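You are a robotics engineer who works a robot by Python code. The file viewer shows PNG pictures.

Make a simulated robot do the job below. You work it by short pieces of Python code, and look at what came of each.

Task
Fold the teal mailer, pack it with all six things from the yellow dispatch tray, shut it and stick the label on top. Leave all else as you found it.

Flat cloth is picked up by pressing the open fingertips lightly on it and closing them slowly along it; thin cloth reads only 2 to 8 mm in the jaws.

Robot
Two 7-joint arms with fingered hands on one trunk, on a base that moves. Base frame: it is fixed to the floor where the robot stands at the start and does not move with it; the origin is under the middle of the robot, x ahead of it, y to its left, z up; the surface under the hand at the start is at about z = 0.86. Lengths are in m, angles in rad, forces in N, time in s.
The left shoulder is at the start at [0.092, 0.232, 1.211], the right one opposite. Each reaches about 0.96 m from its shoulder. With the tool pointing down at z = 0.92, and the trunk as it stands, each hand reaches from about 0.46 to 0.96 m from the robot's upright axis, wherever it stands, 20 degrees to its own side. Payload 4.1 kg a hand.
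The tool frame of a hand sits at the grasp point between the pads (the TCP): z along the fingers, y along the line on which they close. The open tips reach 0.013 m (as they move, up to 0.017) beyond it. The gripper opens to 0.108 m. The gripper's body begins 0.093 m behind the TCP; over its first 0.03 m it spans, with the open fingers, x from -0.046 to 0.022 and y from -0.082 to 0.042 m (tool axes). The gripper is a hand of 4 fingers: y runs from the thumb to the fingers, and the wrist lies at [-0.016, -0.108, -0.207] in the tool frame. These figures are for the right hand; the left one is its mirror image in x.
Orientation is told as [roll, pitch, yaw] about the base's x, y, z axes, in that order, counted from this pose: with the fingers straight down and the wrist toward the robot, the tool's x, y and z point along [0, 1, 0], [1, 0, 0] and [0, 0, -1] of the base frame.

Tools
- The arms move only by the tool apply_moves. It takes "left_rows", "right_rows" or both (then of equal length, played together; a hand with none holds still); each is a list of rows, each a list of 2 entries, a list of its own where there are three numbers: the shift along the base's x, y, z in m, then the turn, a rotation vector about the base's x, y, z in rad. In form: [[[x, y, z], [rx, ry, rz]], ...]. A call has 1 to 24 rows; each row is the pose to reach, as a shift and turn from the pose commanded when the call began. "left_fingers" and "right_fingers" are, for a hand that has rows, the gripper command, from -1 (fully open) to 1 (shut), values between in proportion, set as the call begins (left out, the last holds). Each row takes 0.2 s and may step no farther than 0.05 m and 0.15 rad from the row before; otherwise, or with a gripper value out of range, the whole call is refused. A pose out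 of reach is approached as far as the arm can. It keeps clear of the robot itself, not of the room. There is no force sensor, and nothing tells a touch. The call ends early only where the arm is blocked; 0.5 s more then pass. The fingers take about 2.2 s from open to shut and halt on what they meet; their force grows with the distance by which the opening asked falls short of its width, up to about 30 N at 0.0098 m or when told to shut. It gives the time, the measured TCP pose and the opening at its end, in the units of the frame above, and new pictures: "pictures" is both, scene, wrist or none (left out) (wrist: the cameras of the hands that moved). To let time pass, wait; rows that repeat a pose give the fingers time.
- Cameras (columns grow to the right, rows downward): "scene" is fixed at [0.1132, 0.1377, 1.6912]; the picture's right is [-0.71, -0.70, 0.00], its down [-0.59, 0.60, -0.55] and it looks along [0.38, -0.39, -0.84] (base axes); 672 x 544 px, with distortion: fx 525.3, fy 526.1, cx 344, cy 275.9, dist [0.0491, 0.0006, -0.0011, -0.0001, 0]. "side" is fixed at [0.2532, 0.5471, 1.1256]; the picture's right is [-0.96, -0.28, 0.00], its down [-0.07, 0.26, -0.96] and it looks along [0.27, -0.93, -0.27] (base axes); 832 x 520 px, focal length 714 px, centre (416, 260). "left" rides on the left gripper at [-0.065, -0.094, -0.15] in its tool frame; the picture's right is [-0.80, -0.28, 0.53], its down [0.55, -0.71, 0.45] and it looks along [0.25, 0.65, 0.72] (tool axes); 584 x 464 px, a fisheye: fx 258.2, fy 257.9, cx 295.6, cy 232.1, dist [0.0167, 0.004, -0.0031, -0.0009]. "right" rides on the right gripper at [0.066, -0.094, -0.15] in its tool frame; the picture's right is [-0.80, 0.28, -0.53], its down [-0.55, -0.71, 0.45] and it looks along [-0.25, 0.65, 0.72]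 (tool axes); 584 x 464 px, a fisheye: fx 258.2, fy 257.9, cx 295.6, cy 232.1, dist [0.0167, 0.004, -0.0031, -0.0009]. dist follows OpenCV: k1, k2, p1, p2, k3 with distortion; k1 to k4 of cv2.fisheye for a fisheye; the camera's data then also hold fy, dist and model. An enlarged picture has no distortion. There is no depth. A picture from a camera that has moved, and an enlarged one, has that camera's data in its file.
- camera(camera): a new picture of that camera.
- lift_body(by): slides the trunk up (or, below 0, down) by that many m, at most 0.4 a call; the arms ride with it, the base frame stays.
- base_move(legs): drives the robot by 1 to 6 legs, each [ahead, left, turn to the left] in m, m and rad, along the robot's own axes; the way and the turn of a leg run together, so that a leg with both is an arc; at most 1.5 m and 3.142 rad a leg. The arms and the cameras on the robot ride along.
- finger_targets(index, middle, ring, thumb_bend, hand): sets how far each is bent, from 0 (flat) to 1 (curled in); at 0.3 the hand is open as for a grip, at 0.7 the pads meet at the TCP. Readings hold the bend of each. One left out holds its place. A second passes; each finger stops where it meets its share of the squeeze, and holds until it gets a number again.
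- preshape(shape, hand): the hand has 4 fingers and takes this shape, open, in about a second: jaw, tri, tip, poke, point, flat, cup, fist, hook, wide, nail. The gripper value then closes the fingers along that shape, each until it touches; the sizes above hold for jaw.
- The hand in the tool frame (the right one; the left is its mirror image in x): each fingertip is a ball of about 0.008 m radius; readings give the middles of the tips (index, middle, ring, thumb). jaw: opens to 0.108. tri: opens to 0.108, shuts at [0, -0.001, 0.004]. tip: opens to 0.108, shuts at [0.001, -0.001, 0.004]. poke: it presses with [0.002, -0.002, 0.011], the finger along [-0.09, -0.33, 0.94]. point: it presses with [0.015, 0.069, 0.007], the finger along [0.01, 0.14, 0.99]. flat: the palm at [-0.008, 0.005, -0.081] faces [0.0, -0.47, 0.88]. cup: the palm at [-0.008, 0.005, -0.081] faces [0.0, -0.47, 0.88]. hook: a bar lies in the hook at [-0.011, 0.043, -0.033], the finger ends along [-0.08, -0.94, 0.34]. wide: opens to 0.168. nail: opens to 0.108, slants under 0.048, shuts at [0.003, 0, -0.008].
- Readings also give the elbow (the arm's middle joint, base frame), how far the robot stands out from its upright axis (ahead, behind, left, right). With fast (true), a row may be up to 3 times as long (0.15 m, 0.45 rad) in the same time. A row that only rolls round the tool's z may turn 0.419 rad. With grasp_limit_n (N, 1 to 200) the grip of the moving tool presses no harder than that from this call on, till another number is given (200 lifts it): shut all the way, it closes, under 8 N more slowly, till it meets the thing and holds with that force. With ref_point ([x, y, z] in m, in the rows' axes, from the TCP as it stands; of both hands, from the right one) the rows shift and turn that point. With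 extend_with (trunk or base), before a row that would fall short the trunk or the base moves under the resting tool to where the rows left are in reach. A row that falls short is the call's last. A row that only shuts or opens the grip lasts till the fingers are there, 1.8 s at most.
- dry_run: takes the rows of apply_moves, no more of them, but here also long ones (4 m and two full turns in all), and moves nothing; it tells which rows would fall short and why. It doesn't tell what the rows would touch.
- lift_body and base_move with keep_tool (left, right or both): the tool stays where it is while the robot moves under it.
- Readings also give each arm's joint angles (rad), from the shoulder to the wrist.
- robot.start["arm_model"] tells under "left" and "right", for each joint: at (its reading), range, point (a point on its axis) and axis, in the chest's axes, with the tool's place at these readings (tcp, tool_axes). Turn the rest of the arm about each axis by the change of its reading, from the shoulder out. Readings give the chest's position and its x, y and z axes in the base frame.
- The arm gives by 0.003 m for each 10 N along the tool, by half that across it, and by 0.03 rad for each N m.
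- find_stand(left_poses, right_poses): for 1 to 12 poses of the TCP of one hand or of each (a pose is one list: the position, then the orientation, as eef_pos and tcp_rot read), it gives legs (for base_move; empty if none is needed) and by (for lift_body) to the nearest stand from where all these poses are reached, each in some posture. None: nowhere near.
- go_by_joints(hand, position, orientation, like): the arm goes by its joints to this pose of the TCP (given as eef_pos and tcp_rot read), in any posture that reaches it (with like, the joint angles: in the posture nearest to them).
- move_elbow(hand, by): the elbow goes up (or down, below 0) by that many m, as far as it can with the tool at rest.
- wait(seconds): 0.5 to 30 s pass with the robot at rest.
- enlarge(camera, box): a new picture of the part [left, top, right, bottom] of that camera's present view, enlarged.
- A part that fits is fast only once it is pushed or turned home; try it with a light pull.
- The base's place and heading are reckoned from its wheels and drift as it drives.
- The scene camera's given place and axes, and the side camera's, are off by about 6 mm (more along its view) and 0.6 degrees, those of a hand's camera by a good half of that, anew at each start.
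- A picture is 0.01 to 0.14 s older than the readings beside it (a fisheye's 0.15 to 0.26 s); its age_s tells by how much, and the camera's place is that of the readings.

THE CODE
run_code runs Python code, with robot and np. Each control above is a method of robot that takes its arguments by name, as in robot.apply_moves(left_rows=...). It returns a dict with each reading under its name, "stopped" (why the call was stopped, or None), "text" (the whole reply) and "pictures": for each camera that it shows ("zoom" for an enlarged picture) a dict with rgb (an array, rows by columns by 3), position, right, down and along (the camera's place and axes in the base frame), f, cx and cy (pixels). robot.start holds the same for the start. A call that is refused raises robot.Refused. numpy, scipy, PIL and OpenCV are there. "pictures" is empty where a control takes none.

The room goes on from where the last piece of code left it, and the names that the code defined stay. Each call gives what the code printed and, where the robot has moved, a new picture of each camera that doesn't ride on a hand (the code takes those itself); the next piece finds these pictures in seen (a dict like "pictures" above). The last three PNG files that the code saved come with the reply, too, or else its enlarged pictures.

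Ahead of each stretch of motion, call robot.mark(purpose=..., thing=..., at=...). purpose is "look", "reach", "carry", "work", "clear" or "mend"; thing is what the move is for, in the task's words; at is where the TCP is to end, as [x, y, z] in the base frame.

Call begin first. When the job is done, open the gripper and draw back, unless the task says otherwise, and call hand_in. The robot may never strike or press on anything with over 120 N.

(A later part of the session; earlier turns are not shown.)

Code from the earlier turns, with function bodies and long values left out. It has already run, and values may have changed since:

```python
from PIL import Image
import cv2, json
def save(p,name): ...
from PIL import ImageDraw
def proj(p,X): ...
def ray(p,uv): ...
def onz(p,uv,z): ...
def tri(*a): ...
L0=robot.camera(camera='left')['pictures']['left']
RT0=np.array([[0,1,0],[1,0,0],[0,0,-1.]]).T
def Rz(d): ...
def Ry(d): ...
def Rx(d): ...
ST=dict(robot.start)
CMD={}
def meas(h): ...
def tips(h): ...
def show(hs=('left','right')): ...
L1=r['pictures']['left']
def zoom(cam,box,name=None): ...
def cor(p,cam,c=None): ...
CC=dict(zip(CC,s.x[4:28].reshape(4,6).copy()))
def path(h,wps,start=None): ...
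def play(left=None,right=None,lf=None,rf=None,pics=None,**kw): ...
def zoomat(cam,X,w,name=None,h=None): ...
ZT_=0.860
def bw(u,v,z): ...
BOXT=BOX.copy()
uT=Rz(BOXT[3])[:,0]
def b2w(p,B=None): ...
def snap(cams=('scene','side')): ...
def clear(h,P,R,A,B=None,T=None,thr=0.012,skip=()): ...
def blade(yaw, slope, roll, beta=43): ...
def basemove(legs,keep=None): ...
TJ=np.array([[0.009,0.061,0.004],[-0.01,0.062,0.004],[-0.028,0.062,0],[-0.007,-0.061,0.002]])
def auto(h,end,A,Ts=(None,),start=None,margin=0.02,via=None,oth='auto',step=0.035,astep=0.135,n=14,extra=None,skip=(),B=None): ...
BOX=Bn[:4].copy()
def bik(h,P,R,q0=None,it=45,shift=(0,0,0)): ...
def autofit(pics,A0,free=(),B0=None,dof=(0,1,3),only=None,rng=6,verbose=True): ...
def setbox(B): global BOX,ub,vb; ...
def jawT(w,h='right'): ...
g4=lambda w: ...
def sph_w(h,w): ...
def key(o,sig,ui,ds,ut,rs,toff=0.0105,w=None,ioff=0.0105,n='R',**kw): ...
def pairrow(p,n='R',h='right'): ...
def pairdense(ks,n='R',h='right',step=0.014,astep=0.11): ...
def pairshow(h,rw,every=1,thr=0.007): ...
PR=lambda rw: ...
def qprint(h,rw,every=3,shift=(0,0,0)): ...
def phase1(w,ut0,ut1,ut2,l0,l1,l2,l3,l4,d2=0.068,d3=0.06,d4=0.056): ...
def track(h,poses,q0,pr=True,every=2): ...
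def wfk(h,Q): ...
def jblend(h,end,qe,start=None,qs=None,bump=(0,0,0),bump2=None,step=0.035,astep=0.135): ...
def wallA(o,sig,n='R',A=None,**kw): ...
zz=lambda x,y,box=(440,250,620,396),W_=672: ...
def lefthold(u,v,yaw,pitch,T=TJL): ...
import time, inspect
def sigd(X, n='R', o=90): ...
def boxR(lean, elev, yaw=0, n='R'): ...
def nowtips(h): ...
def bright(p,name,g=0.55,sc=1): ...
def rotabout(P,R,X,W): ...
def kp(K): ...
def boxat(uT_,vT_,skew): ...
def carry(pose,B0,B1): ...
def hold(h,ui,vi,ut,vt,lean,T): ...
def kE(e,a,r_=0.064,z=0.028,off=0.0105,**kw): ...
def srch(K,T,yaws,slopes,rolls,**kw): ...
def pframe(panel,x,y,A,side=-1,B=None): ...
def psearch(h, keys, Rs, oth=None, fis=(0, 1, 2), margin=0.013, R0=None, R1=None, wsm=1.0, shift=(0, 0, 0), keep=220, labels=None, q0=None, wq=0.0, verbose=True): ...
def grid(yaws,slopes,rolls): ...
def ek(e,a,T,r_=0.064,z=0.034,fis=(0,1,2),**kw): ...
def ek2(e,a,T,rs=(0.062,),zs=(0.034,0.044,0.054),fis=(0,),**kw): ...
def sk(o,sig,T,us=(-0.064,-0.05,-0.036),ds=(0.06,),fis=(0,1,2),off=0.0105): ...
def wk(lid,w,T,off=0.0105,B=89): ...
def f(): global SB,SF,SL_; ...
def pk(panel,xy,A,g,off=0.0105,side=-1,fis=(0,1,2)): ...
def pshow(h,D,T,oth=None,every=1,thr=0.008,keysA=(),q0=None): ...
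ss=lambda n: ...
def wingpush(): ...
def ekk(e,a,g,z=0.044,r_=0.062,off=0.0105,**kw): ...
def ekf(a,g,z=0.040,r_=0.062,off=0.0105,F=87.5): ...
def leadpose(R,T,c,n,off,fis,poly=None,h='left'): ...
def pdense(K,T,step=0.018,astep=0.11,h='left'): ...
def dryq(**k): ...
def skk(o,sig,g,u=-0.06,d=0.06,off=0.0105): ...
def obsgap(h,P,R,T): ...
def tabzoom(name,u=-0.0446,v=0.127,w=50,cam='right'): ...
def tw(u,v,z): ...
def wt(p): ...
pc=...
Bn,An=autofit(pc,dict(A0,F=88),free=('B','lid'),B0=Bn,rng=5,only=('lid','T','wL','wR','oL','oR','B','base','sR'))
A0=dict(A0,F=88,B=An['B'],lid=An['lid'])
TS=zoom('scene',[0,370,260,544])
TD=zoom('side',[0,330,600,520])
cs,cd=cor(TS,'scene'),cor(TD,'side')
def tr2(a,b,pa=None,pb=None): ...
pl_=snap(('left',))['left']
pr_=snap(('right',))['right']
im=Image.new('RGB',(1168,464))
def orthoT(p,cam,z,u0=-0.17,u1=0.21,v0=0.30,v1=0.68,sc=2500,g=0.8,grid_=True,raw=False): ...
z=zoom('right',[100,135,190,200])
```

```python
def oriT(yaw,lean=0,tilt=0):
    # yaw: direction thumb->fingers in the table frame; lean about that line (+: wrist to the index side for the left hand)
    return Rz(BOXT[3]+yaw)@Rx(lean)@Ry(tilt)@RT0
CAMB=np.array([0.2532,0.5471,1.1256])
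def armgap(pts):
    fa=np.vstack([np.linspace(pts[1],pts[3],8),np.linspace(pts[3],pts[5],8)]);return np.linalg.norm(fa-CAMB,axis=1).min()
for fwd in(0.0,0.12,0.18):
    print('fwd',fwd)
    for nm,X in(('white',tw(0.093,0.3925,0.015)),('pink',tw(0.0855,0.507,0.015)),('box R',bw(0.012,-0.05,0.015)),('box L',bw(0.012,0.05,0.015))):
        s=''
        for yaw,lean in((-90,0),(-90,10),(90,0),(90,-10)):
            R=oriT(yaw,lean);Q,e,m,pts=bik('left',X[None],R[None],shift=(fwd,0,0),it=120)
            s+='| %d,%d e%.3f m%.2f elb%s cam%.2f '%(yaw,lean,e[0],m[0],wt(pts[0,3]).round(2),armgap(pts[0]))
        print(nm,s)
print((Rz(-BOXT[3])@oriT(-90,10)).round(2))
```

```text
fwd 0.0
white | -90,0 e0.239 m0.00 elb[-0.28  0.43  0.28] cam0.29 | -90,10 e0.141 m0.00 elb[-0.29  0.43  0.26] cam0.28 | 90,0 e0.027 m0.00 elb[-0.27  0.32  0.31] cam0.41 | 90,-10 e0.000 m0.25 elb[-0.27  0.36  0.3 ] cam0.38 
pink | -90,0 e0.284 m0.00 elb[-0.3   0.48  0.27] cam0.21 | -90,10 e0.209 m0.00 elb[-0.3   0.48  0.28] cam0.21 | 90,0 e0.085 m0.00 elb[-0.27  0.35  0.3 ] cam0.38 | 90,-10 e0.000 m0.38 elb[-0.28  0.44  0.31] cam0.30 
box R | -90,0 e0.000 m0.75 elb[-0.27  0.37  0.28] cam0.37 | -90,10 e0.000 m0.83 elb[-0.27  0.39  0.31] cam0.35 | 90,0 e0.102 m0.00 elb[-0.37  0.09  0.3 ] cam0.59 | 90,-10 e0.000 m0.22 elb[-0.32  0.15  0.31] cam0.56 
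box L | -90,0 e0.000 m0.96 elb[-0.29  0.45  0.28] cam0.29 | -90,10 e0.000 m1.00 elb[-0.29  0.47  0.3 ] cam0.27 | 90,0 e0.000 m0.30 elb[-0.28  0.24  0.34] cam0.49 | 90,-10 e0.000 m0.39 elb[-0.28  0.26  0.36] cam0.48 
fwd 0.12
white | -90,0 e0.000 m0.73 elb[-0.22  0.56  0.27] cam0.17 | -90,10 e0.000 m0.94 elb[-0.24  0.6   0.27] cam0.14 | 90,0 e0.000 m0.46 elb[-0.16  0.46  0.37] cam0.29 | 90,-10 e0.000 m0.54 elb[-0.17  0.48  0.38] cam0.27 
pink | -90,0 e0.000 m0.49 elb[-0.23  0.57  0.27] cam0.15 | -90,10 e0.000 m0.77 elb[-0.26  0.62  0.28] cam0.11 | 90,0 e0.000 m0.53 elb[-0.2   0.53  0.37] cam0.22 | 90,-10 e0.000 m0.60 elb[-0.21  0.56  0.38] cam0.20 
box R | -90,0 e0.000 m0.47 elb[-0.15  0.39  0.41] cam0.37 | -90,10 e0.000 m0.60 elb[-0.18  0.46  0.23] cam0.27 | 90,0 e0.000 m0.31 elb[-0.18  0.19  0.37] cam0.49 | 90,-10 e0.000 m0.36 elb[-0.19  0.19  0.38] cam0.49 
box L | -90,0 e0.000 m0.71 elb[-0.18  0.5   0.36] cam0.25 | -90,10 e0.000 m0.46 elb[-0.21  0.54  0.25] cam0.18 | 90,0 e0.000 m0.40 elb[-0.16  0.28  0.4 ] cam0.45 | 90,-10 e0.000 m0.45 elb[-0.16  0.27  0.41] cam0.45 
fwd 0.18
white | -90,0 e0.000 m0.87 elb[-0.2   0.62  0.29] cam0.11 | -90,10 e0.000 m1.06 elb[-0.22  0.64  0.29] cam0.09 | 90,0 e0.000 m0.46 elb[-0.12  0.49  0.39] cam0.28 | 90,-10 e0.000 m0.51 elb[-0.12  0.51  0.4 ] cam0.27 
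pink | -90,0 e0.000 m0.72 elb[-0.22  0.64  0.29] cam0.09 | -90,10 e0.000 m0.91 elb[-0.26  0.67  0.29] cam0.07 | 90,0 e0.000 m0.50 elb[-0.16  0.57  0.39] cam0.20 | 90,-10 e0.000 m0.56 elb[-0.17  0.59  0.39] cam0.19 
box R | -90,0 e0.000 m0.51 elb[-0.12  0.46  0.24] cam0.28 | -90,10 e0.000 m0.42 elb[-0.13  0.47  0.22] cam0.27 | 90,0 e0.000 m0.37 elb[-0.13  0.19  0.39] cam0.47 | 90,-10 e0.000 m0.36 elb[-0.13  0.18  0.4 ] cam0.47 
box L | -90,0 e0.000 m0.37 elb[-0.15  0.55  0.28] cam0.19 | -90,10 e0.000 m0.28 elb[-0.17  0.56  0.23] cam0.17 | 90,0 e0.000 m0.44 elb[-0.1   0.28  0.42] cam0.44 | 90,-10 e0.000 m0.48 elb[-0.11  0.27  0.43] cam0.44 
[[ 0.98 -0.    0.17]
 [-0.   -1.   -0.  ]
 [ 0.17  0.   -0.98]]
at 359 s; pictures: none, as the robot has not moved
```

```python
Pl,Rl=CMD['left'];wL_=0.075
rel=[(Pl,Rl),(Pl,Rl),(Pl+[0,0,0.003],Rl),(Pl+[0,0,0.022],Rl),(Pl+[0,0,0.05],Rl),(Pl+[0,0,0.078],Rl)]
look=(tw(-0.135,0.375,0.135),oriT(10,0,-8))
Lp=auto('left',look,A0,Ts=(jawT(wL_,'left'),),start=rel[-1],via=[[0,0,0.05],[0,0,0.02]],margin=0.025)
Lq=rel+Lp
park=(tw(-0.265,-0.27,0.07),Rz(BOXT[3])@Rz(-BOX[3])@blade(25,15,20))
Rq=path('right',[(park[0],park[1],0.02)])
print(len(Lq),len(Rq));print(dryq(left=Lq,right=Rq))
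o_=track('left',Lq,ST['left_joint angles'],every=4);o_=track('right',Rq,ST['right_joint angles'],every=3)
for P,R in Lq[3:]: print(wt(P).round(3),clear('left',P,R,A0,T=jawT(wL_,'left'),thr=0.022))
sh_=0.13*uT
print(clear('right',park[0]+sh_,park[1],A0,T=TJ,thr=0.06),'|',clear('left',look[0]+sh_,look[1],A0,T=jawT(wL_,'left'),thr=0.08))
```

```text
auto: worst shortfall mm 0.0 min gap 25.8 [0. 0. 0. 0. 0. 0. 0. 0. 0. 0. 0. 0.]
20 6
every row is in reach
0 [ 1.77  0.88 -2.22  1.92  0.62 -0.03  0.52] m0.34 e0.000 dq0.29 wrist [-0.09  0.24  0.24] elb [-0.33  0.52  0.45]
4 [ 1.37  1.   -1.42  2.03  1.37 -0.67 -0.34] m0.48 e0.000 dq0.19 wrist [-0.09  0.24  0.29] elb [-0.35  0.59  0.35]
8 [ 1.14  1.06 -1.14  2.15  1.07 -0.87  0.12] m0.36 e0.000 dq0.15 wrist [-0.13  0.26  0.32] elb [-0.39  0.62  0.3 ]
12 [ 1.    1.11 -1.06  2.25  0.75 -1.05  0.69] m0.26 e0.000 dq0.14 wrist [-0.17  0.28  0.31] elb [-0.42  0.65  0.27]
16 [ 1.02  1.19 -1.12  2.31  0.61 -1.25  1.22] m0.20 e0.000 dq0.13 wrist [-0.2   0.29  0.32] elb [-0.43  0.66  0.29]
19 [ 1.11  1.24 -1.23  2.33  0.64 -1.4   1.6 ] m0.18 e0.000 dq0.12 wrist [-0.2   0.29  0.33] elb [-0.44  0.67  0.32]
0 [ 0.9   1.96 -1.36  2.43  1.79  0.12  0.07] m0.09 e0.000 dq0.96 wrist [-0.28 -0.44  0.26] elb [-0.63 -0.49  0.45]
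3 [ 0.52  1.97 -1.15  2.43  2.    0.34 -0.16] m0.08 e0.000 dq0.11 wrist [-0.32 -0.46  0.21] elb [-0.63 -0.49  0.45]
5 [ 0.33  1.95 -1.08  2.42  2.02  0.5  -0.21] m0.09 e0.000 dq0.09 wrist [-0.34 -0.47  0.18] elb [-0.63 -0.49  0.44]
[-0.111  0.201  0.062] 
[-0.111  0.201  0.09 ] 
[-0.111  0.201  0.118] 
[-0.113  0.213  0.119] 
[-0.115  0.225  0.12 ] 
[-0.116  0.238  0.121] 
[-0.118  0.25   0.123] 
[-0.12   0.263  0.124] 
[-0.121  0.275  0.125] 
[-0.123  0.288  0.126] 
[-0.125  0.3    0.128] 
[-0.127  0.313  0.129] 
[-0.128  0.325  0.13 ] 
[-0.13   0.338  0.131] 
[-0.132  0.35   0.133] 
[-0.133  0.363  0.134] 
[-0.135  0.375  0.135] 
table/thT:28 | tray/thT:68
at 359 s; pictures: scene, side
```

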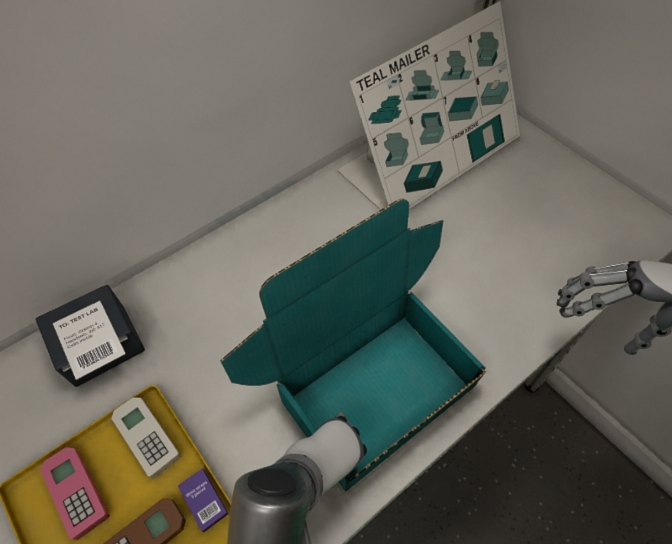

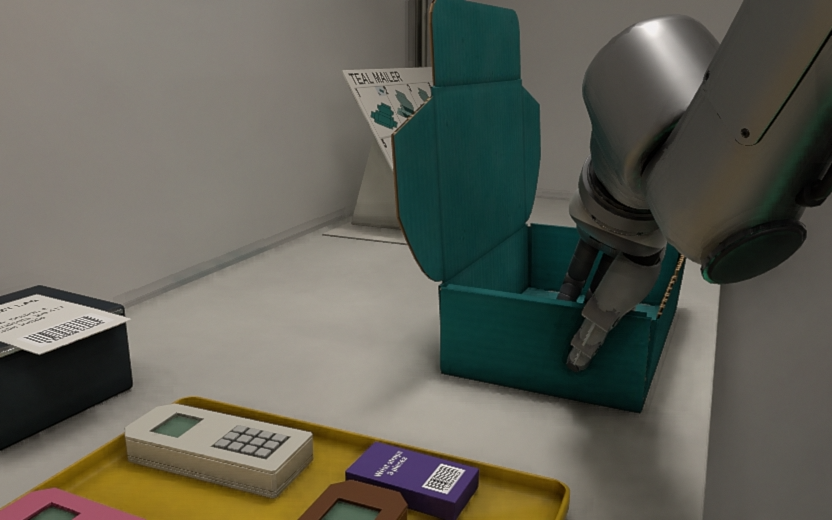

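```python
PZ=(('white',tw(0.093,0.3925,0.015),90,-8),('pink',tw(0.0855,0.507,0.015),90,-8),('pink up',tw(0.0,0.45,0.14),90,-8),('brown',tw(-0.033,0.4655,0.015),0,0),('grey',tw(-0.10,0.48,0.015),0,0),('grey up',tw(-0.10,0.48,0.14),0,0),('green',tw(-0.09,0.555,0.015),0,0),('green90',tw(-0.09,0.555,0.015),90,-8),('boxR',bw(0.012,-0.05,0.015),90,-8),('boxR up',bw(0.0,-0.05,0.14),90,-8),('box0',bw(0.0,0,0.035),0,0),('box0 up',bw(0.0,0,0.14),0,0))
for sh in((0.13,0,0),(0.13,0,0.12),(0.13,0,0.2),(0.16,0,0.2),(0.10,0,0.15)):
    print(sh)
    for nm,X,yaw,lean in PZ:
        R=oriT(yaw,lean);Q,e,m,pts=bik('left',X[None],R[None],shift=sh,it=120)
        print('   ',nm,'e%.3f m%.2f elb%s cam%.2f'%(e[0],m[0],wt(pts[0,3]).round(2),armgap(pts[0])),Q[0].round(1))
```

```text
(0.13, 0, 0)
    white e0.000 m0.52 elb[-0.16  0.48  0.38] cam0.27 [ 1.6  0.7 -1.8  1.2 -1.8  1.5 -0.7]
    pink e0.000 m0.58 elb[-0.2   0.56  0.38] cam0.20 [ 1.5  0.9 -1.8  1.3 -1.9  1.4 -0.8]
    pink up e0.000 m0.41 elb[-0.24  0.57  0.49] cam0.27 [ 1.8  1.1 -1.9  1.7 -1.7  1.6 -0.6]
    brown e0.000 m0.32 elb[-0.39  0.71  0.28] cam0.14 [ 0.7  1.4 -1.1  2.2  0.6 -1.   1.3]
    grey e0.000 m0.15 elb[-0.44  0.73  0.31] cam0.17 [ 0.6  1.5 -1.1  2.4  0.5 -1.   1.4]
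    grey up e0.000 m0.04 elb[-0.46  0.73  0.39] cam0.20 [ 0.9  1.7 -1.   2.5  0.9 -1.   1.3]
    green e0.000 m0.28 elb[-0.47  0.74  0.35] cam0.13 [ 0.6  1.6 -1.1  2.2  0.6 -0.7  1.2]
    green90 e0.000 m0.49 elb[-0.31  0.67  0.4 ] cam0.16 [ 1.4  1.3 -1.8  1.9 -2.1  1.5 -0.6]
    boxR e0.000 m0.36 elb[-0.18  0.19  0.38] cam0.49 [ 1.8 -0.  -1.9  1.1 -1.3  1.6 -0.2]
    boxR up e0.000 m0.34 elb[-0.2   0.2   0.49] cam0.50 [ 2.1  0.1 -1.9  1.2 -1.1  1.7 -0.3]
    box0 e0.000 m0.37 elb[-0.15  0.42  0.31] cam0.32 [ 1.4  0.5 -1.6  2.1  0.7 -1.6  2. ]
    box0 up e0.000 m0.29 elb[-0.15  0.41  0.44] cam0.36 [ 1.8  0.6 -1.6  2.2  1.  -1.5  2.1]
(0.13, 0, 0.12)
    white e0.000 m0.62 elb[-0.16  0.46  0.41] cam0.31 [ 1.4  0.6 -1.8  1.  -1.9  1.4 -0.7]
    pink e0.000 m0.71 elb[-0.19  0.54  0.42] cam0.24 [ 1.3  0.8 -1.8  1.1 -2.   1.3 -0.8]
    pink up e0.000 m0.50 elb[-0.21  0.56  0.53] cam0.31 [ 1.6  1.  -1.9  1.6 -1.9  1.5 -0.5]
    brown e0.000 m0.53 elb[-0.4   0.69  0.31] cam0.16 [ 0.5  1.1 -1.1  2.   0.4 -0.9  1.2]
    grey e0.000 m0.38 elb[-0.45  0.71  0.33] cam0.18 [ 0.4  1.3 -1.   2.1  0.3 -0.9  1.3]
    grey up e0.000 m0.15 elb[-0.44  0.73  0.44] cam0.21 [ 0.6  1.5 -1.1  2.4  0.5 -1.   1.4]
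    green e0.000 m0.50 elb[-0.47  0.73  0.36] cam0.13 [ 0.3  1.4 -1.   2.   0.3 -0.7  1.3]
    green90 e0.000 m0.61 elb[-0.27  0.65  0.44] cam0.18 [ 1.2  1.1 -1.8  1.7 -2.2  1.4 -0.5]
    boxR e0.000 m0.25 elb[-0.19  0.18  0.39] cam0.51 [ 1.5 -0.2 -1.9  0.8 -1.6  1.6 -0.2]
    boxR up e0.000 m0.37 elb[-0.18  0.19  0.51] cam0.53 [ 1.9 -0.  -1.9  1.1 -1.3  1.6 -0.2]
    box0 e0.000 m0.40 elb[-0.21  0.42  0.25] cam0.30 [ 1.   0.4 -1.5  1.9  0.3 -1.6  1.7]
    box0 up e0.000 m0.39 elb[-0.15  0.42  0.41] cam0.34 [ 1.4  0.5 -1.6  2.1  0.7 -1.6  2. ]
(0.13, 0, 0.2)
    white e0.000 m0.72 elb[-0.16  0.43  0.43] cam0.34 [ 1.3  0.5 -1.8  0.8 -2.   1.3 -0.7]
    pink e0.000 m0.78 elb[-0.19  0.51  0.44] cam0.28 [ 1.2  0.7 -1.8  0.9 -2.   1.2 -0.8]
    pink up e0.000 m0.56 elb[-0.19  0.55  0.55] cam0.33 [ 1.4  0.9 -1.9  1.5 -2.   1.4 -0.5]
    brown e0.000 m0.72 elb[-0.41  0.66  0.32] cam0.17 [ 0.4  1.  -1.   1.8  0.3 -0.8  1.2]
    grey e0.000 m0.58 elb[-0.46  0.69  0.34] cam0.19 [ 0.2  1.1 -1.   1.9  0.1 -0.8  1.3]
    grey up e0.000 m0.28 elb[-0.44  0.72  0.45] cam0.21 [ 0.4  1.4 -1.1  2.2  0.3 -0.9  1.3]
    green e0.000 m0.69 elb[-0.47  0.7   0.38] cam0.14 [ 0.2  1.2 -1.   1.8  0.2 -0.6  1.2]
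    green90 e0.000 m0.59 elb[-0.26  0.62  0.47] cam0.20 [ 1.1  1.  -1.8  1.6 -2.3  1.3 -0.4]
    boxR e0.000 m0.14 elb[-0.22  0.17  0.4 ] cam0.54 [ 1.3 -0.3 -1.8  0.6 -1.8  1.6 -0.4]
    boxR up e0.000 m0.30 elb[-0.18  0.19  0.52] cam0.55 [ 1.7 -0.1 -1.9  1.  -1.5  1.6 -0.2]
    box0 e0.000 m0.51 elb[-0.32  0.39  0.21] cam0.36 [ 0.6  0.2 -1.2  1.7 -0.  -1.5  1.4]
    box0 up e0.000 m0.40 elb[-0.19  0.42  0.37] cam0.32 [ 1.1  0.4 -1.6  2.   0.4 -1.6  1.8]
(0.16, 0, 0.2)
    white e0.000 m0.69 elb[-0.14  0.45  0.44] cam0.33 [ 1.3  0.5 -1.8  1.  -2.   1.3 -0.6]
    pink e0.000 m0.76 elb[-0.16  0.53  0.45] cam0.27 [ 1.2  0.7 -1.8  1.  -2.1  1.2 -0.7]
    pink up e0.000 m0.54 elb[-0.17  0.56  0.55] cam0.33 [ 1.5  0.9 -1.9  1.6 -2.   1.5 -0.4]
    brown e0.000 m0.64 elb[-0.4   0.67  0.33] cam0.17 [ 0.3  1.  -1.   1.9  0.2 -0.9  1.2]
    grey e0.000 m0.51 elb[-0.46  0.69  0.34] cam0.19 [ 0.2  1.1 -1.   2.   0.1 -0.8  1.3]
    grey up e0.000 m0.22 elb[-0.43  0.73  0.46] cam0.21 [ 0.4  1.4 -1.1  2.3  0.3 -0.9  1.4]
    green e0.000 m0.63 elb[-0.46  0.71  0.38] cam0.14 [ 0.2  1.2 -1.   1.9  0.1 -0.6  1.3]
    green90 e0.000 m0.55 elb[-0.24  0.64  0.47] cam0.20 [ 1.1  1.1 -1.8  1.7 -2.3  1.3 -0.4]
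    boxR e0.000 m0.17 elb[-0.18  0.18  0.4 ] cam0.52 [ 1.4 -0.2 -1.9  0.7 -1.8  1.6 -0.2]
    boxR up e0.000 m0.30 elb[-0.15  0.18  0.53] cam0.54 [ 1.7 -0.1 -1.9  1.1 -1.5  1.6 -0.1]
    box0 e0.000 m0.47 elb[-0.33  0.39  0.19] cam0.37 [ 0.5  0.2 -1.2  1.7 -0.1 -1.5  1.3]
    box0 up e0.000 m0.34 elb[-0.16  0.42  0.37] cam0.32 [ 1.1  0.4 -1.6  2.1  0.4 -1.7  1.9]
(0.1, 0, 0.15)
    white e0.000 m0.68 elb[-0.19  0.43  0.41] cam0.33 [ 1.3  0.5 -1.8  0.8 -1.9  1.3 -0.8]
    pink e0.000 m0.77 elb[-0.21  0.5   0.41] cam0.27 [ 1.3  0.7 -1.8  0.8 -2.   1.2 -0.9]
    pink up e0.000 m0.54 elb[-0.22  0.55  0.53] cam0.32 [ 1.5  0.9 -1.8  1.5 -1.9  1.5 -0.6]
    brown e0.000 m0.68 elb[-0.41  0.67  0.31] cam0.17 [ 0.5  1.1 -1.1  1.8  0.4 -0.9  1.2]
    grey e0.000 m0.52 elb[-0.46  0.69  0.32] cam0.19 [ 0.4  1.2 -1.   2.   0.3 -0.9  1.3]
    grey up e0.000 m0.27 elb[-0.45  0.72  0.43] cam0.21 [ 0.6  1.4 -1.1  2.2  0.5 -1.   1.3]
    green e0.000 m0.63 elb[-0.48  0.71  0.36] cam0.14 [ 0.4  1.3 -1.   1.9  0.4 -0.7  1.2]
    green90 e0.000 m0.67 elb[-0.29  0.63  0.45] cam0.20 [ 1.2  1.1 -1.8  1.6 -2.2  1.3 -0.5]
    boxR e0.000 m0.19 elb[-0.23  0.17  0.38] cam0.53 [ 1.4 -0.2 -1.8  0.6 -1.7  1.6 -0.4]
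    boxR up e0.000 m0.34 elb[-0.2   0.19  0.51] cam0.54 [ 1.8 -0.1 -1.9  1.  -1.4  1.6 -0.3]
    box0 e0.000 m0.48 elb[-0.27  0.41  0.24] cam0.32 [ 0.8  0.3 -1.4  1.8  0.2 -1.5  1.6]
    box0 up e0.000 m0.47 elb[-0.19  0.42  0.39] cam0.33 [ 1.3  0.4 -1.6  2.   0.6 -1.5  1.9]
at 359 s; pictures: none, as the robot has not moved
```

```python
pr_=snap(('right',))['right'];c=proj(pr_,CAMB)[0];print(c)
z=zoom('right',[max(0,c[0]-60),max(0,c[1]-60),c[0]+60,c[1]+90]);cz=proj(z,CAMB)[0]
I=Image.fromarray(z['rgb']);D=ImageDraw.Draw(I);D.ellipse([cz[0]-6,cz[1]-6,cz[0]+6,cz[1]+6],outline=(255,0,0));I.save('z.png')
for nm in('R0','R1','L1','Lx','Rx_','Lx2','S_a'):
    p=globals().get(nm)
    if isinstance(p,dict) and 'rgb' in p: print(nm,np.round(p['position'],2),proj(p,CAMB)[0].round(0),p['rgb'].shape, round(float((CAMB-p['position'])@np.array(p['along'])/np.linalg.norm(CAMB-p['position'])),2))
```

```text
[93.5695 70.9768]
L1 [ 0.32 -0.18  1.17] [ 39. 493.] (464, 584, 3) 0.17
Lx [0.28 0.12 1.12] [ 352. -104.] (464, 584, 3) -0.76
Rx_ [ 0.23 -0.29  1.02] [ 213. -100.] (464, 584, 3) 0.27
Lx2 [0.28 0.12 1.12] [ 352. -104.] (464, 584, 3) -0.76
S_a [0.11 0.14 1.69] [-286. 1045.] (544, 672, 3) 0.52
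at 359 s; pictures: z.png
```

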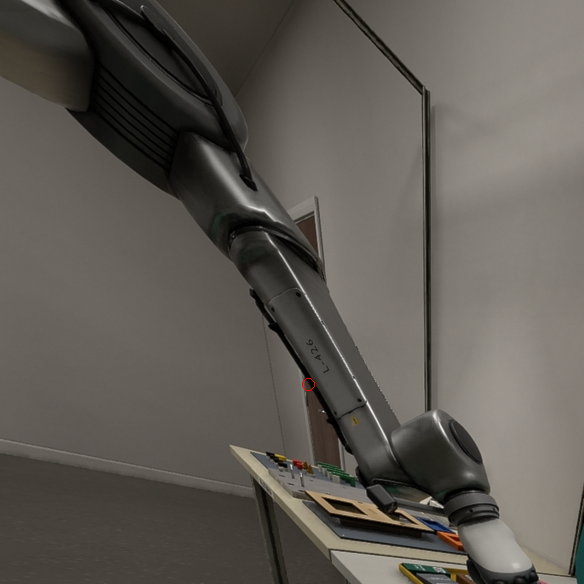

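```python
X,e=tr2((392,104),(262,351));print('rim corner',wt(X).round(4),e)
for uv in((430,170),(480,247),(540,335)):
    pass
for z_ in(0.010,0.014,0.018): print(z_,[wt(onz(cs,uv,ZT_+z_)).round(3)[:2].tolist() for uv in((446,183),(530,316))],[wt(onz(cd,uv,ZT_+z_)).round(3)[:2].tolist() for uv in((420,384),(700,448))])
print('white bottom',wt(tr2((391,345),(384,487))[0]).round(4))
Rw=oriT(-90+2.5,4)
for fwd in(0.13,0.16):
    for nm,X,R in(('white',tw(0.088,0.3925,0.017),Rw),('white up',tw(0.088,0.3925,0.13),Rw),('pink',tw(0.08,0.507,0.017),oriT(-91,4)),('pink up',tw(0.08,0.507,0.13),oriT(-91,4)),('boxR',bw(0.008,-0.05,0.017),oriT(-91,4)),('boxL up',bw(0.008,0.05,0.13),oriT(-91,4))):
        Q,e,m,pts=bik('left',X[None],R[None],shift=(fwd,0,0),it=120);print(fwd,nm,'e%.3f m%.2f elb%s cam%.2f'%(e[0],m[0],wt(pts[0,3]).round(2),armgap(pts[0])),Q[0].round(1))
for v_ in(-0.058,-0.05,0.05,0.06):
    for w in(0.049,0.06):
        print(v_,w,clear('left',bw(0.008,v_,0.0175),oriT(-91.4,4),A0,T=jawT(w,'left'),thr=0.02,skip=('base','oL','oR','eFL','eFR','eBL','eBR')))
```

```text
rim corner [0.1564 0.3458 0.0167] 4.1840482308136774e-05
0.01 [[0.095, 0.344], [-0.004, 0.344]] [[0.064, 0.331], [-0.089, 0.33]]
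0.014 [[0.093, 0.344], [-0.005, 0.344]] [[0.06, 0.337], [-0.091, 0.336]]
0.018 [[0.091, 0.344], [-0.007, 0.344]] [[0.056, 0.344], [-0.093, 0.342]]
white bottom [0.0313 0.4139 0.008 ]
0.13 white e0.000 m0.89 elb[-0.23  0.59  0.28] cam0.14 [ 1.2  0.9 -1.3  1.  -0.9  1.1  1.6]
0.13 white up e0.000 m0.80 elb[-0.23  0.6   0.35] cam0.15 [ 1.3  1.  -1.4  1.1 -0.8  1.2  1.7]
0.13 pink e0.000 m0.68 elb[-0.25  0.61  0.28] cam0.11 [ 1.1  1.  -1.4  0.8 -0.8  1.3  1.3]
0.13 pink up e0.000 m0.59 elb[-0.25  0.62  0.35] cam0.13 [ 1.3  1.1 -1.4  0.8 -0.7  1.4  1.4]
0.13 boxR e0.000 m0.61 elb[-0.16  0.45  0.27] cam0.28 [ 1.3  0.5 -1.4  1.9  1.3 -0.8  0. ]
0.13 boxL up e0.000 m0.69 elb[-0.19  0.51  0.46] cam0.29 [ 1.8  0.8 -1.9  1.7 -0.8  0.5  2.2]
0.16 white e0.000 m0.95 elb[-0.22  0.62  0.28] cam0.11 [ 1.1  1.  -1.3  1.1 -0.9  1.1  1.6]
0.16 white up e0.000 m0.85 elb[-0.22  0.63  0.35] cam0.13 [ 1.3  1.1 -1.4  1.2 -0.8  1.2  1.7]
0.16 pink e0.000 m0.75 elb[-0.24  0.64  0.29] cam0.09 [ 1.1  1.1 -1.3  1.  -0.8  1.3  1.3]
0.16 pink up e0.000 m0.65 elb[-0.25  0.65  0.35] cam0.12 [ 1.3  1.2 -1.4  1.  -0.7  1.4  1.4]
0.16 boxR e0.000 m0.52 elb[-0.14  0.46  0.24] cam0.27 [ 1.2  0.5 -1.3  2.   1.2 -0.9  0.1]
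0.16 boxL up e0.000 m0.58 elb[-0.17  0.51  0.49] cam0.31 [ 1.9  0.9 -2.   1.9 -0.7  0.4  2.2]
-0.058 0.049 sR/mid1:10 sR/ring1:13 sR/mid2:18 iR/mid2:5 iR/mid1:5 iR/ring2:10 table/idxT:4
-0.058 0.06 sR/mid1:8 sR/ring1:12 sR/mid2:16 iR/mid2:2 iR/mid1:2 iR/ring1:7 table/idxT:4
-0.05 0.049 sR/mid1:18 iR/mid2:13 iR/mid1:13 iR/ring2:18 table/idxT:4
-0.05 0.06 sR/mid1:16 sR/ring1:19 iR/mid2:10 iR/mid1:10 iR/ring1:15 table/idxT:4
0.05 0.049 sL/th1:17 sL/th2:19 iL/th1:17 iL/th2:19 table/idxT:4
0.05 0.06 sL/th1:14 sL/th2:16 iL/th1:14 iL/th3:16 iL/th2:16 table/idxT:4
0.06 0.049 sL/th1:7 sL/th2:9 iL/th1:7 iL/th2:9 iL/th3:10 table/idxT:4
0.06 0.06 sL/th1:4 sL/th2:6 iL/th1:4 iL/th3:6 iL/th2:6 table/idxT:4
at 359 s; pictures: none, as the robot has not moved
```

```python
Pl,Rl=CMD['left'];wL_=0.062
rel=[(Pl,Rl),(Pl,Rl),(Pl+[0,0,0.003],Rl),(Pl+[0,0,0.022],Rl),(Pl+[0,0,0.05],Rl)]
hd=ST['robot x, y, heading'][2];fw=0.13*np.array([np.cos(hd),np.sin(hd),0])
Gw=(tw(0.088,0.3955,0.0165),Rw)
hovw=(Gw[0]+[0,0,0.075]-fw,Rw)
Lp=auto('left',hovw,A0,Ts=(jawT(wL_,'left'),),start=rel[-1],via=[[0,0,0.08],[0,0,0.04]],margin=0.024)
Lq=rel+Lp
for P,R in Lq[3:]: print(wt(P).round(3),clear('left',P,R,A0,T=jawT(wL_,'left'),thr=0.022))
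for t in(0.5,1): print(clear('left',hovw[0]+t*fw,Rw,A0,T=jawT(wL_,'left'),thr=0.05),'|',clear('right',meas('right')[0]+t*fw,meas('right')[1],A0,thr=0.07))
t_=dryq(left=Lq);print(t_)
if 'every row' in t_:
    robot.mark(purpose='reach',thing='white handset',at=[float(a) for a in Gw[0]])
    r=play(left=Lq,lf=g4(wL_))
    show(('left',))
    z2=tabzoom('z2.png',u=0.0,w=60)
```

```text
auto: worst shortfall mm 0.0 min gap 24.0 [-0.01 -0.06  0.07 -0.01  0.    0.   -0.   -0.01  0.01 -0.    0.    0.  ]
[-0.111  0.201  0.062] 
[-0.111  0.201  0.09 ] 
[-0.099  0.213  0.116] 
[-0.087  0.241  0.124] 
[-0.077  0.272  0.121] 
[-0.068  0.302  0.115] 
[-0.059  0.332  0.107] 
[-0.051  0.362  0.098] 
[-0.042  0.392  0.091] 
tray/idxT:28 | 
tray/idxT:28 | 
every row is in reach
left pos [0.3671, 0.1952, 0.9507] rot [  3.9  -0.1 -95.3] open 0.0623 jaw [0.47, 0.47, 0.47, 0.47] q [1.712, 0.991, -2.306, 1.206, -0.03, 0.927, 1.229] elbow [0.0874, 0.4076, 1.3016]
   err mm [ 2.9  1.2 -0.8] deg [-0.   0.1 -0.2]
at 364 s; pictures: scene, side, z2.png
```

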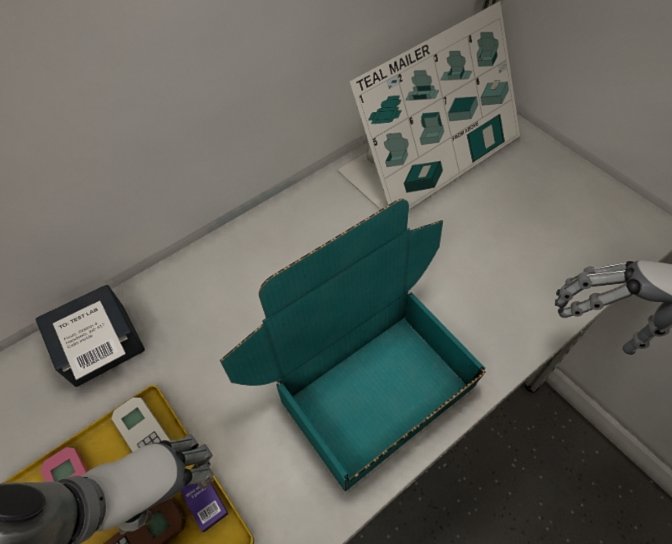

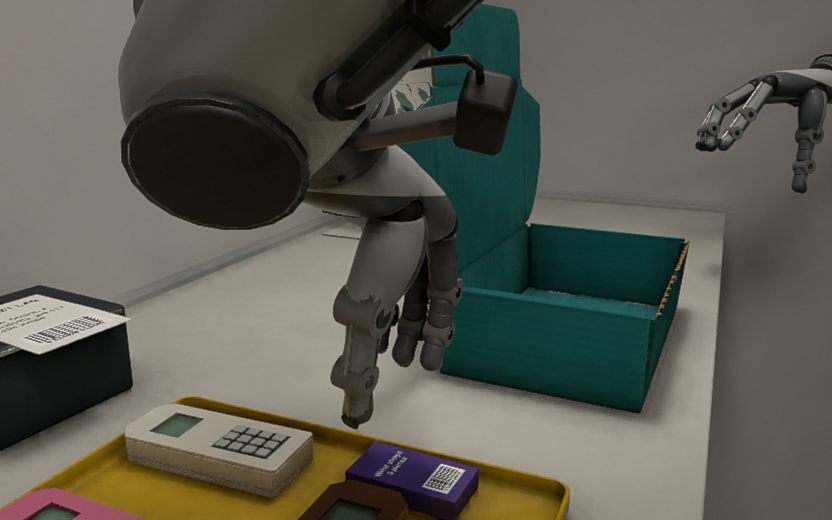

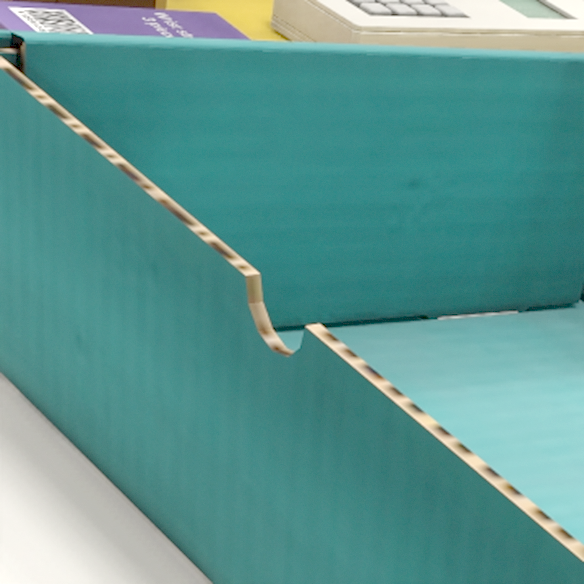

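```python
LA=snap(('left',))['left'];save(LA,'la.png')
c=proj(LA,tw(-0.08,0.49,0.02))[0];print(c)
LAz=zoom('left',[max(0,c[0]-130),max(0,c[1]-130),min(584,c[0]+130),min(464,c[1]+130)]);save(LAz,'laz.png')
orthoT(LAz,'left',0.022,u0=-0.18,u1=0.06,v0=0.32,v1=0.62,sc=3000).save('m1.png')
```

```text
[423.6886 383.0484]
at 364 s; pictures: la.png, laz.png, m1.png
```

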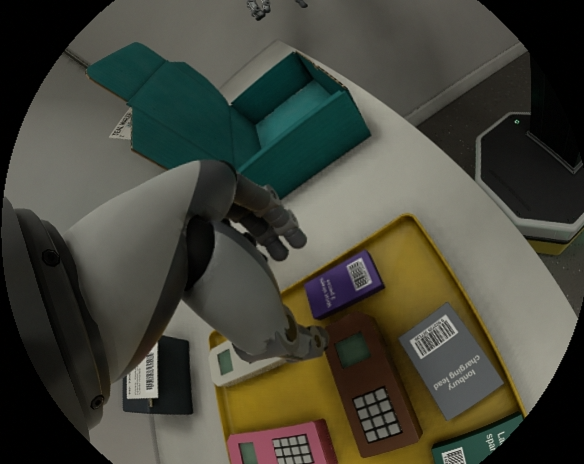

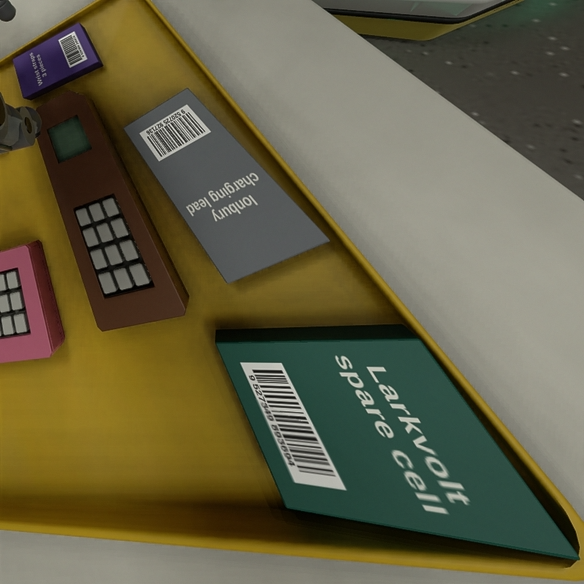

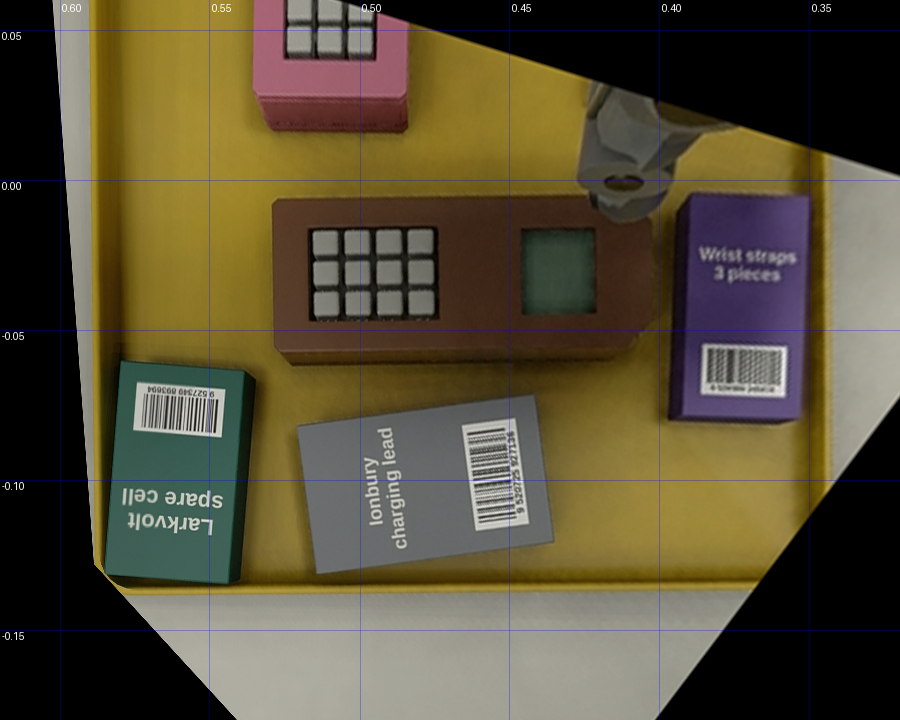

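```python
pr_=snap(('right',))['right'];c=proj(pr_,tw(-0.095,0.5,0.02))[0]
RZ=zoom('right',[c[0]-22,c[1]-18,c[0]+22,c[1]+18]);I=Image.fromarray((((RZ['rgb']/255.)**0.7)*255).astype(np.uint8));D=ImageDraw.Draw(I)
cl,crr=cor(LAz,'left'),cor(RZ,'right')
for uv in((123,127),(187,88),(329,241),(231,282),(216,341),(417,336),(577,559),(286,508)):
    for z_,col in((0.016,(255,0,0)),(0.022,(255,255,0)),(0.028,(0,255,255))):
        a=proj(crr,onz(cl,uv,ZT_+z_))[0];D.ellipse([a[0]-2,a[1]-2,a[0]+2,a[1]+2],fill=col)
I.resize((I.width*2,I.height*2),Image.BICUBIC).save('rz.png')
robot.mark(purpose='reach',thing='white handset',at=[float(a) for a in Gw[0]])
r=basemove([[0.13,0,0]])
show();print(wt(meas('left')[0]).round(4),wt(CMD['left'][0]).round(4))
```

```text
365.8 [-0.2292, -0.0028, -0.094]
left pos [0.4969, 0.1819, 0.9525] rot [  3.9  -0.1 -95.3] open 0.0623 jaw [0.47, 0.47, 0.47, 0.47] q [1.714, 0.991, -2.306, 1.208, -0.03, 0.927, 1.229] elbow [0.2168, 0.3938, 1.3004]
   err mm [-0.7  0.6  0.6] deg [0. 0. 0.]
right pos [0.2256, -0.3835, 1.0106] rot [ 20.5 -24.6  18.7] open 0.1044 jaw [0.32, 0.3, 0.3, 0.33] q [1.878, 1.951, -2.175, 2.342, 2.543, -0.101, -0.637] elbow [-0.1984, -0.615, 1.3076]
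   err mm [-0.1  0.2  0.8] deg [0. 0. 0.]
[0.0911 0.3972 0.0925] [0.0919 0.3967 0.0919]
at 366 s; pictures: scene, side, rz.png
```

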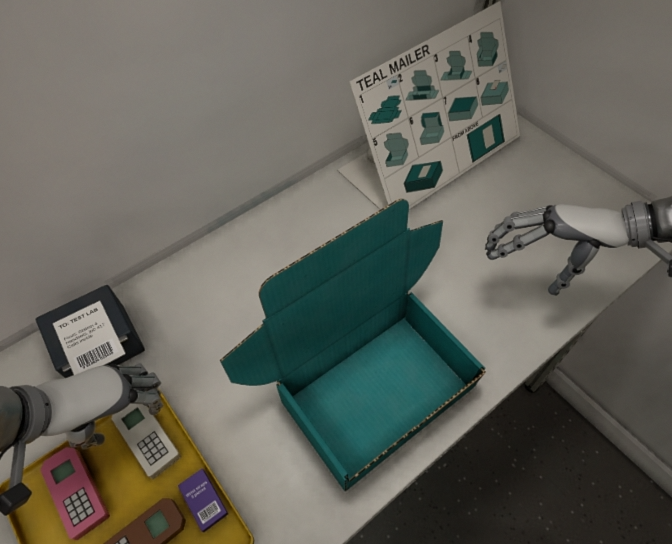

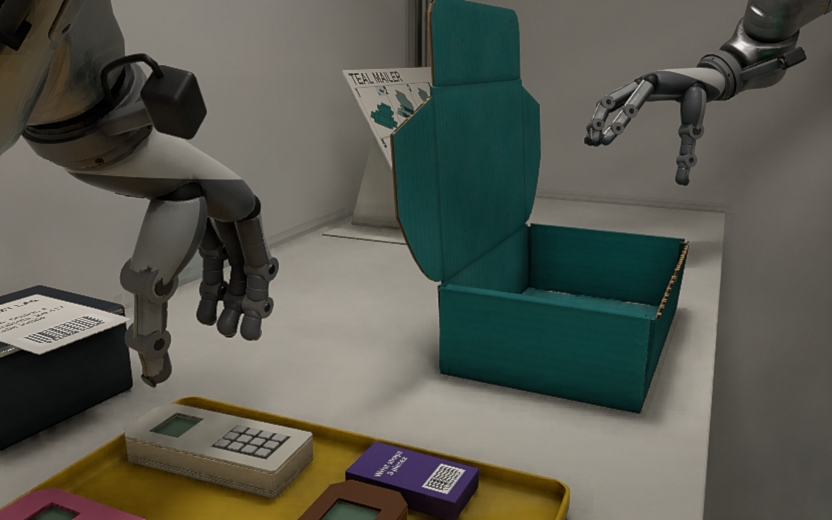

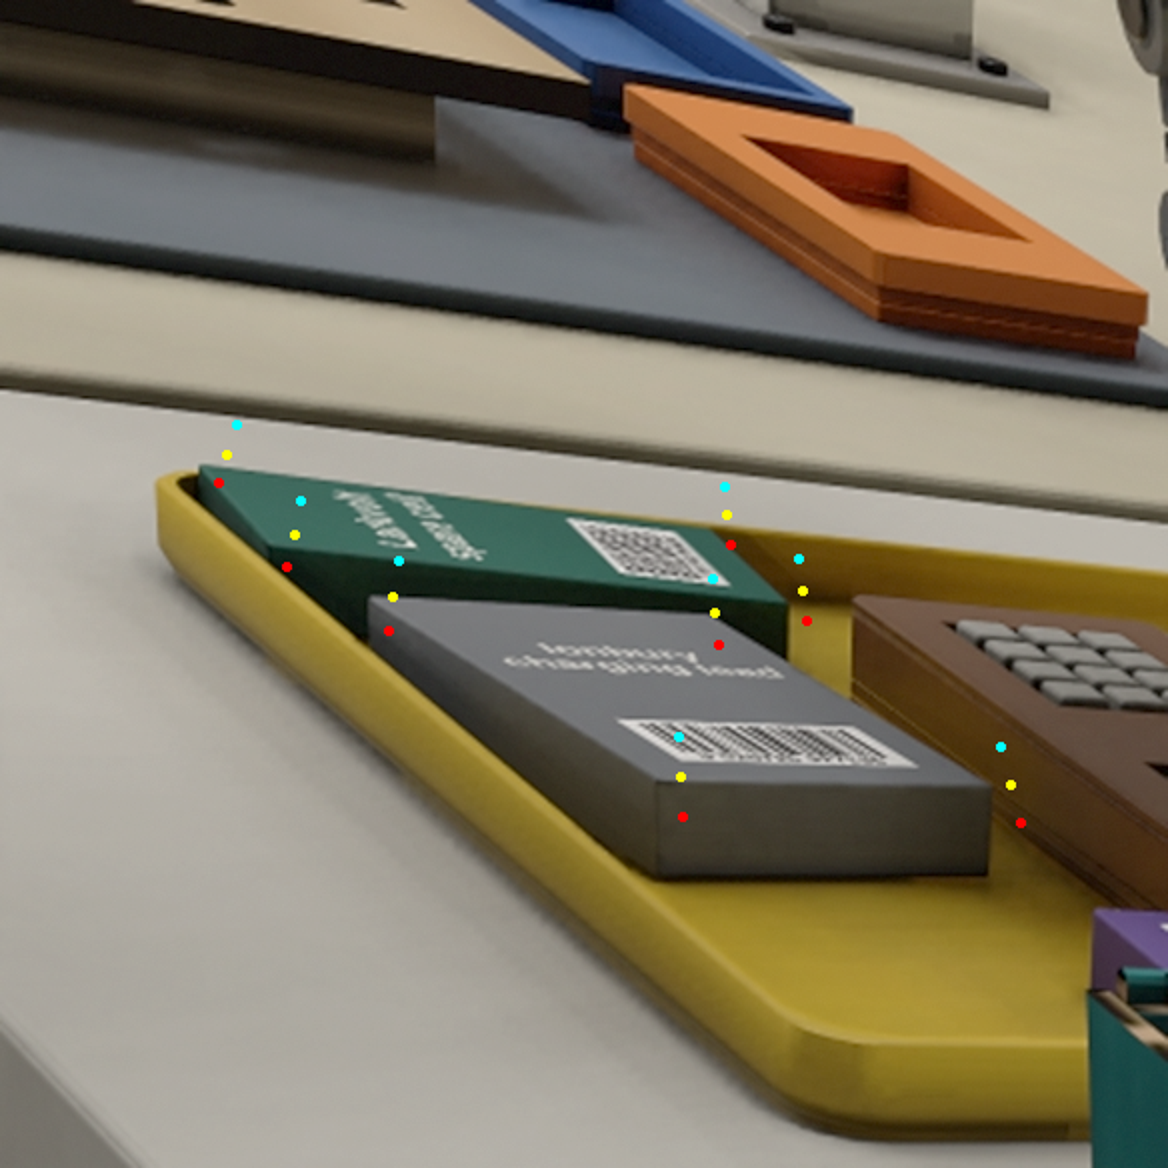

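```python
def tipview(h,cam,w,name=None,X=None,sc=1):
    X=tips(h) if X is None else X;z=zoomat(cam,X.mean(0),w);q=cor(z,cam)
    I=Image.fromarray((((z['rgb']/255.)**0.6)*255).astype(np.uint8));D=ImageDraw.Draw(I)
    for x in X:
        a=proj(q,x)[0];rr=z['f']*0.008/np.linalg.norm(x-q['position']);D.ellipse([a[0]-rr,a[1]-rr,a[0]+rr,a[1]+rr],outline=(255,0,0))
    if name:I.save(name)
    return z,I
za,_=tipview('left','side',190,'t1.png');zb,_=tipview('left','scene',130,'t2.png');zc2,Ia=tipview('right','scene',130);zd,Ib=tipview('right','side',160)
im=Image.new('RGB',(1504,544));im.paste(Ia,(0,0));im.paste(Ib,(672,0));im.save('t3.png')
```

```text
at 366 s; pictures: t1.png, t2.png, t3.png
```

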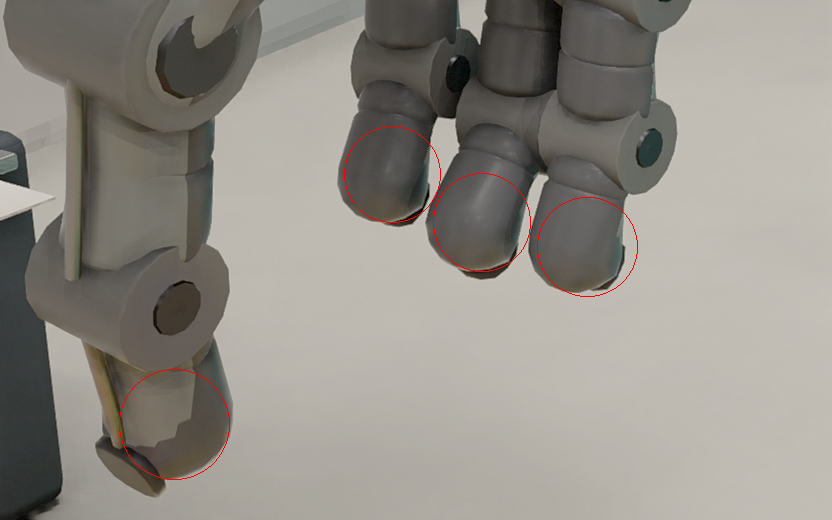

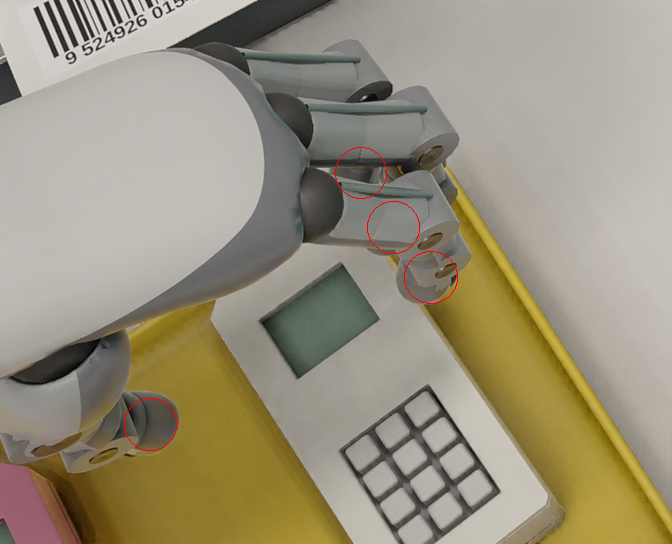

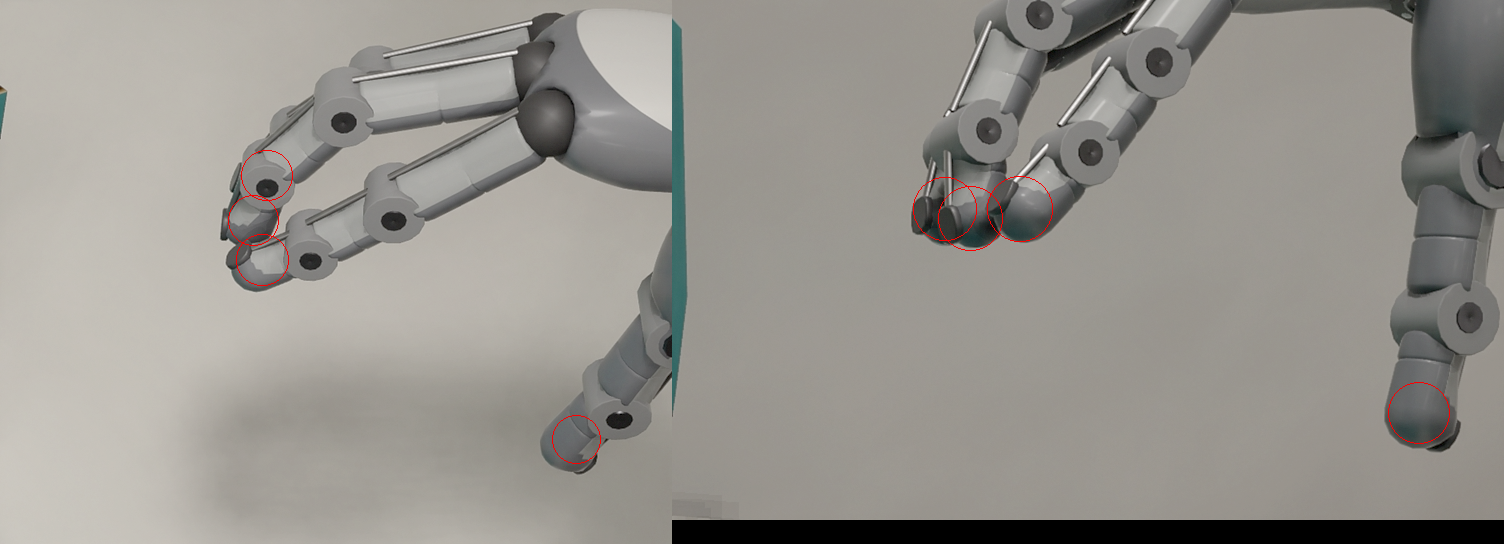

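```python
out=[]
for X in(tw(0.0293,0.4131,0.0253),tw(-0.0778,0.391,0.0203)):
    z=zoomat('side',X-[0,0,0.01],90);q=cor(z,'side');I=Image.fromarray((((z['rgb']/255.)**0.6)*255).astype(np.uint8));D=ImageDraw.Draw(I)
    for z_ in(0.0,0.002,0.004,0.006,0.008,0.02,0.025):
        a=proj(q,np.r_[X[:2],ZT_+z_])[0];D.line([a[0]-8,a[1],a[0]+8,a[1]],fill=(255,0,0));D.text((a[0]+10,a[1]-5),'%d'%round(z_*1000),fill=(255,0,0))
    out.append(I)
im=Image.new('RGB',(1664,520));im.paste(out[0],(0,0));im.paste(out[1],(832,0));im.save('t3.png')
```

```text
at 366 s; pictures: t3.png
```

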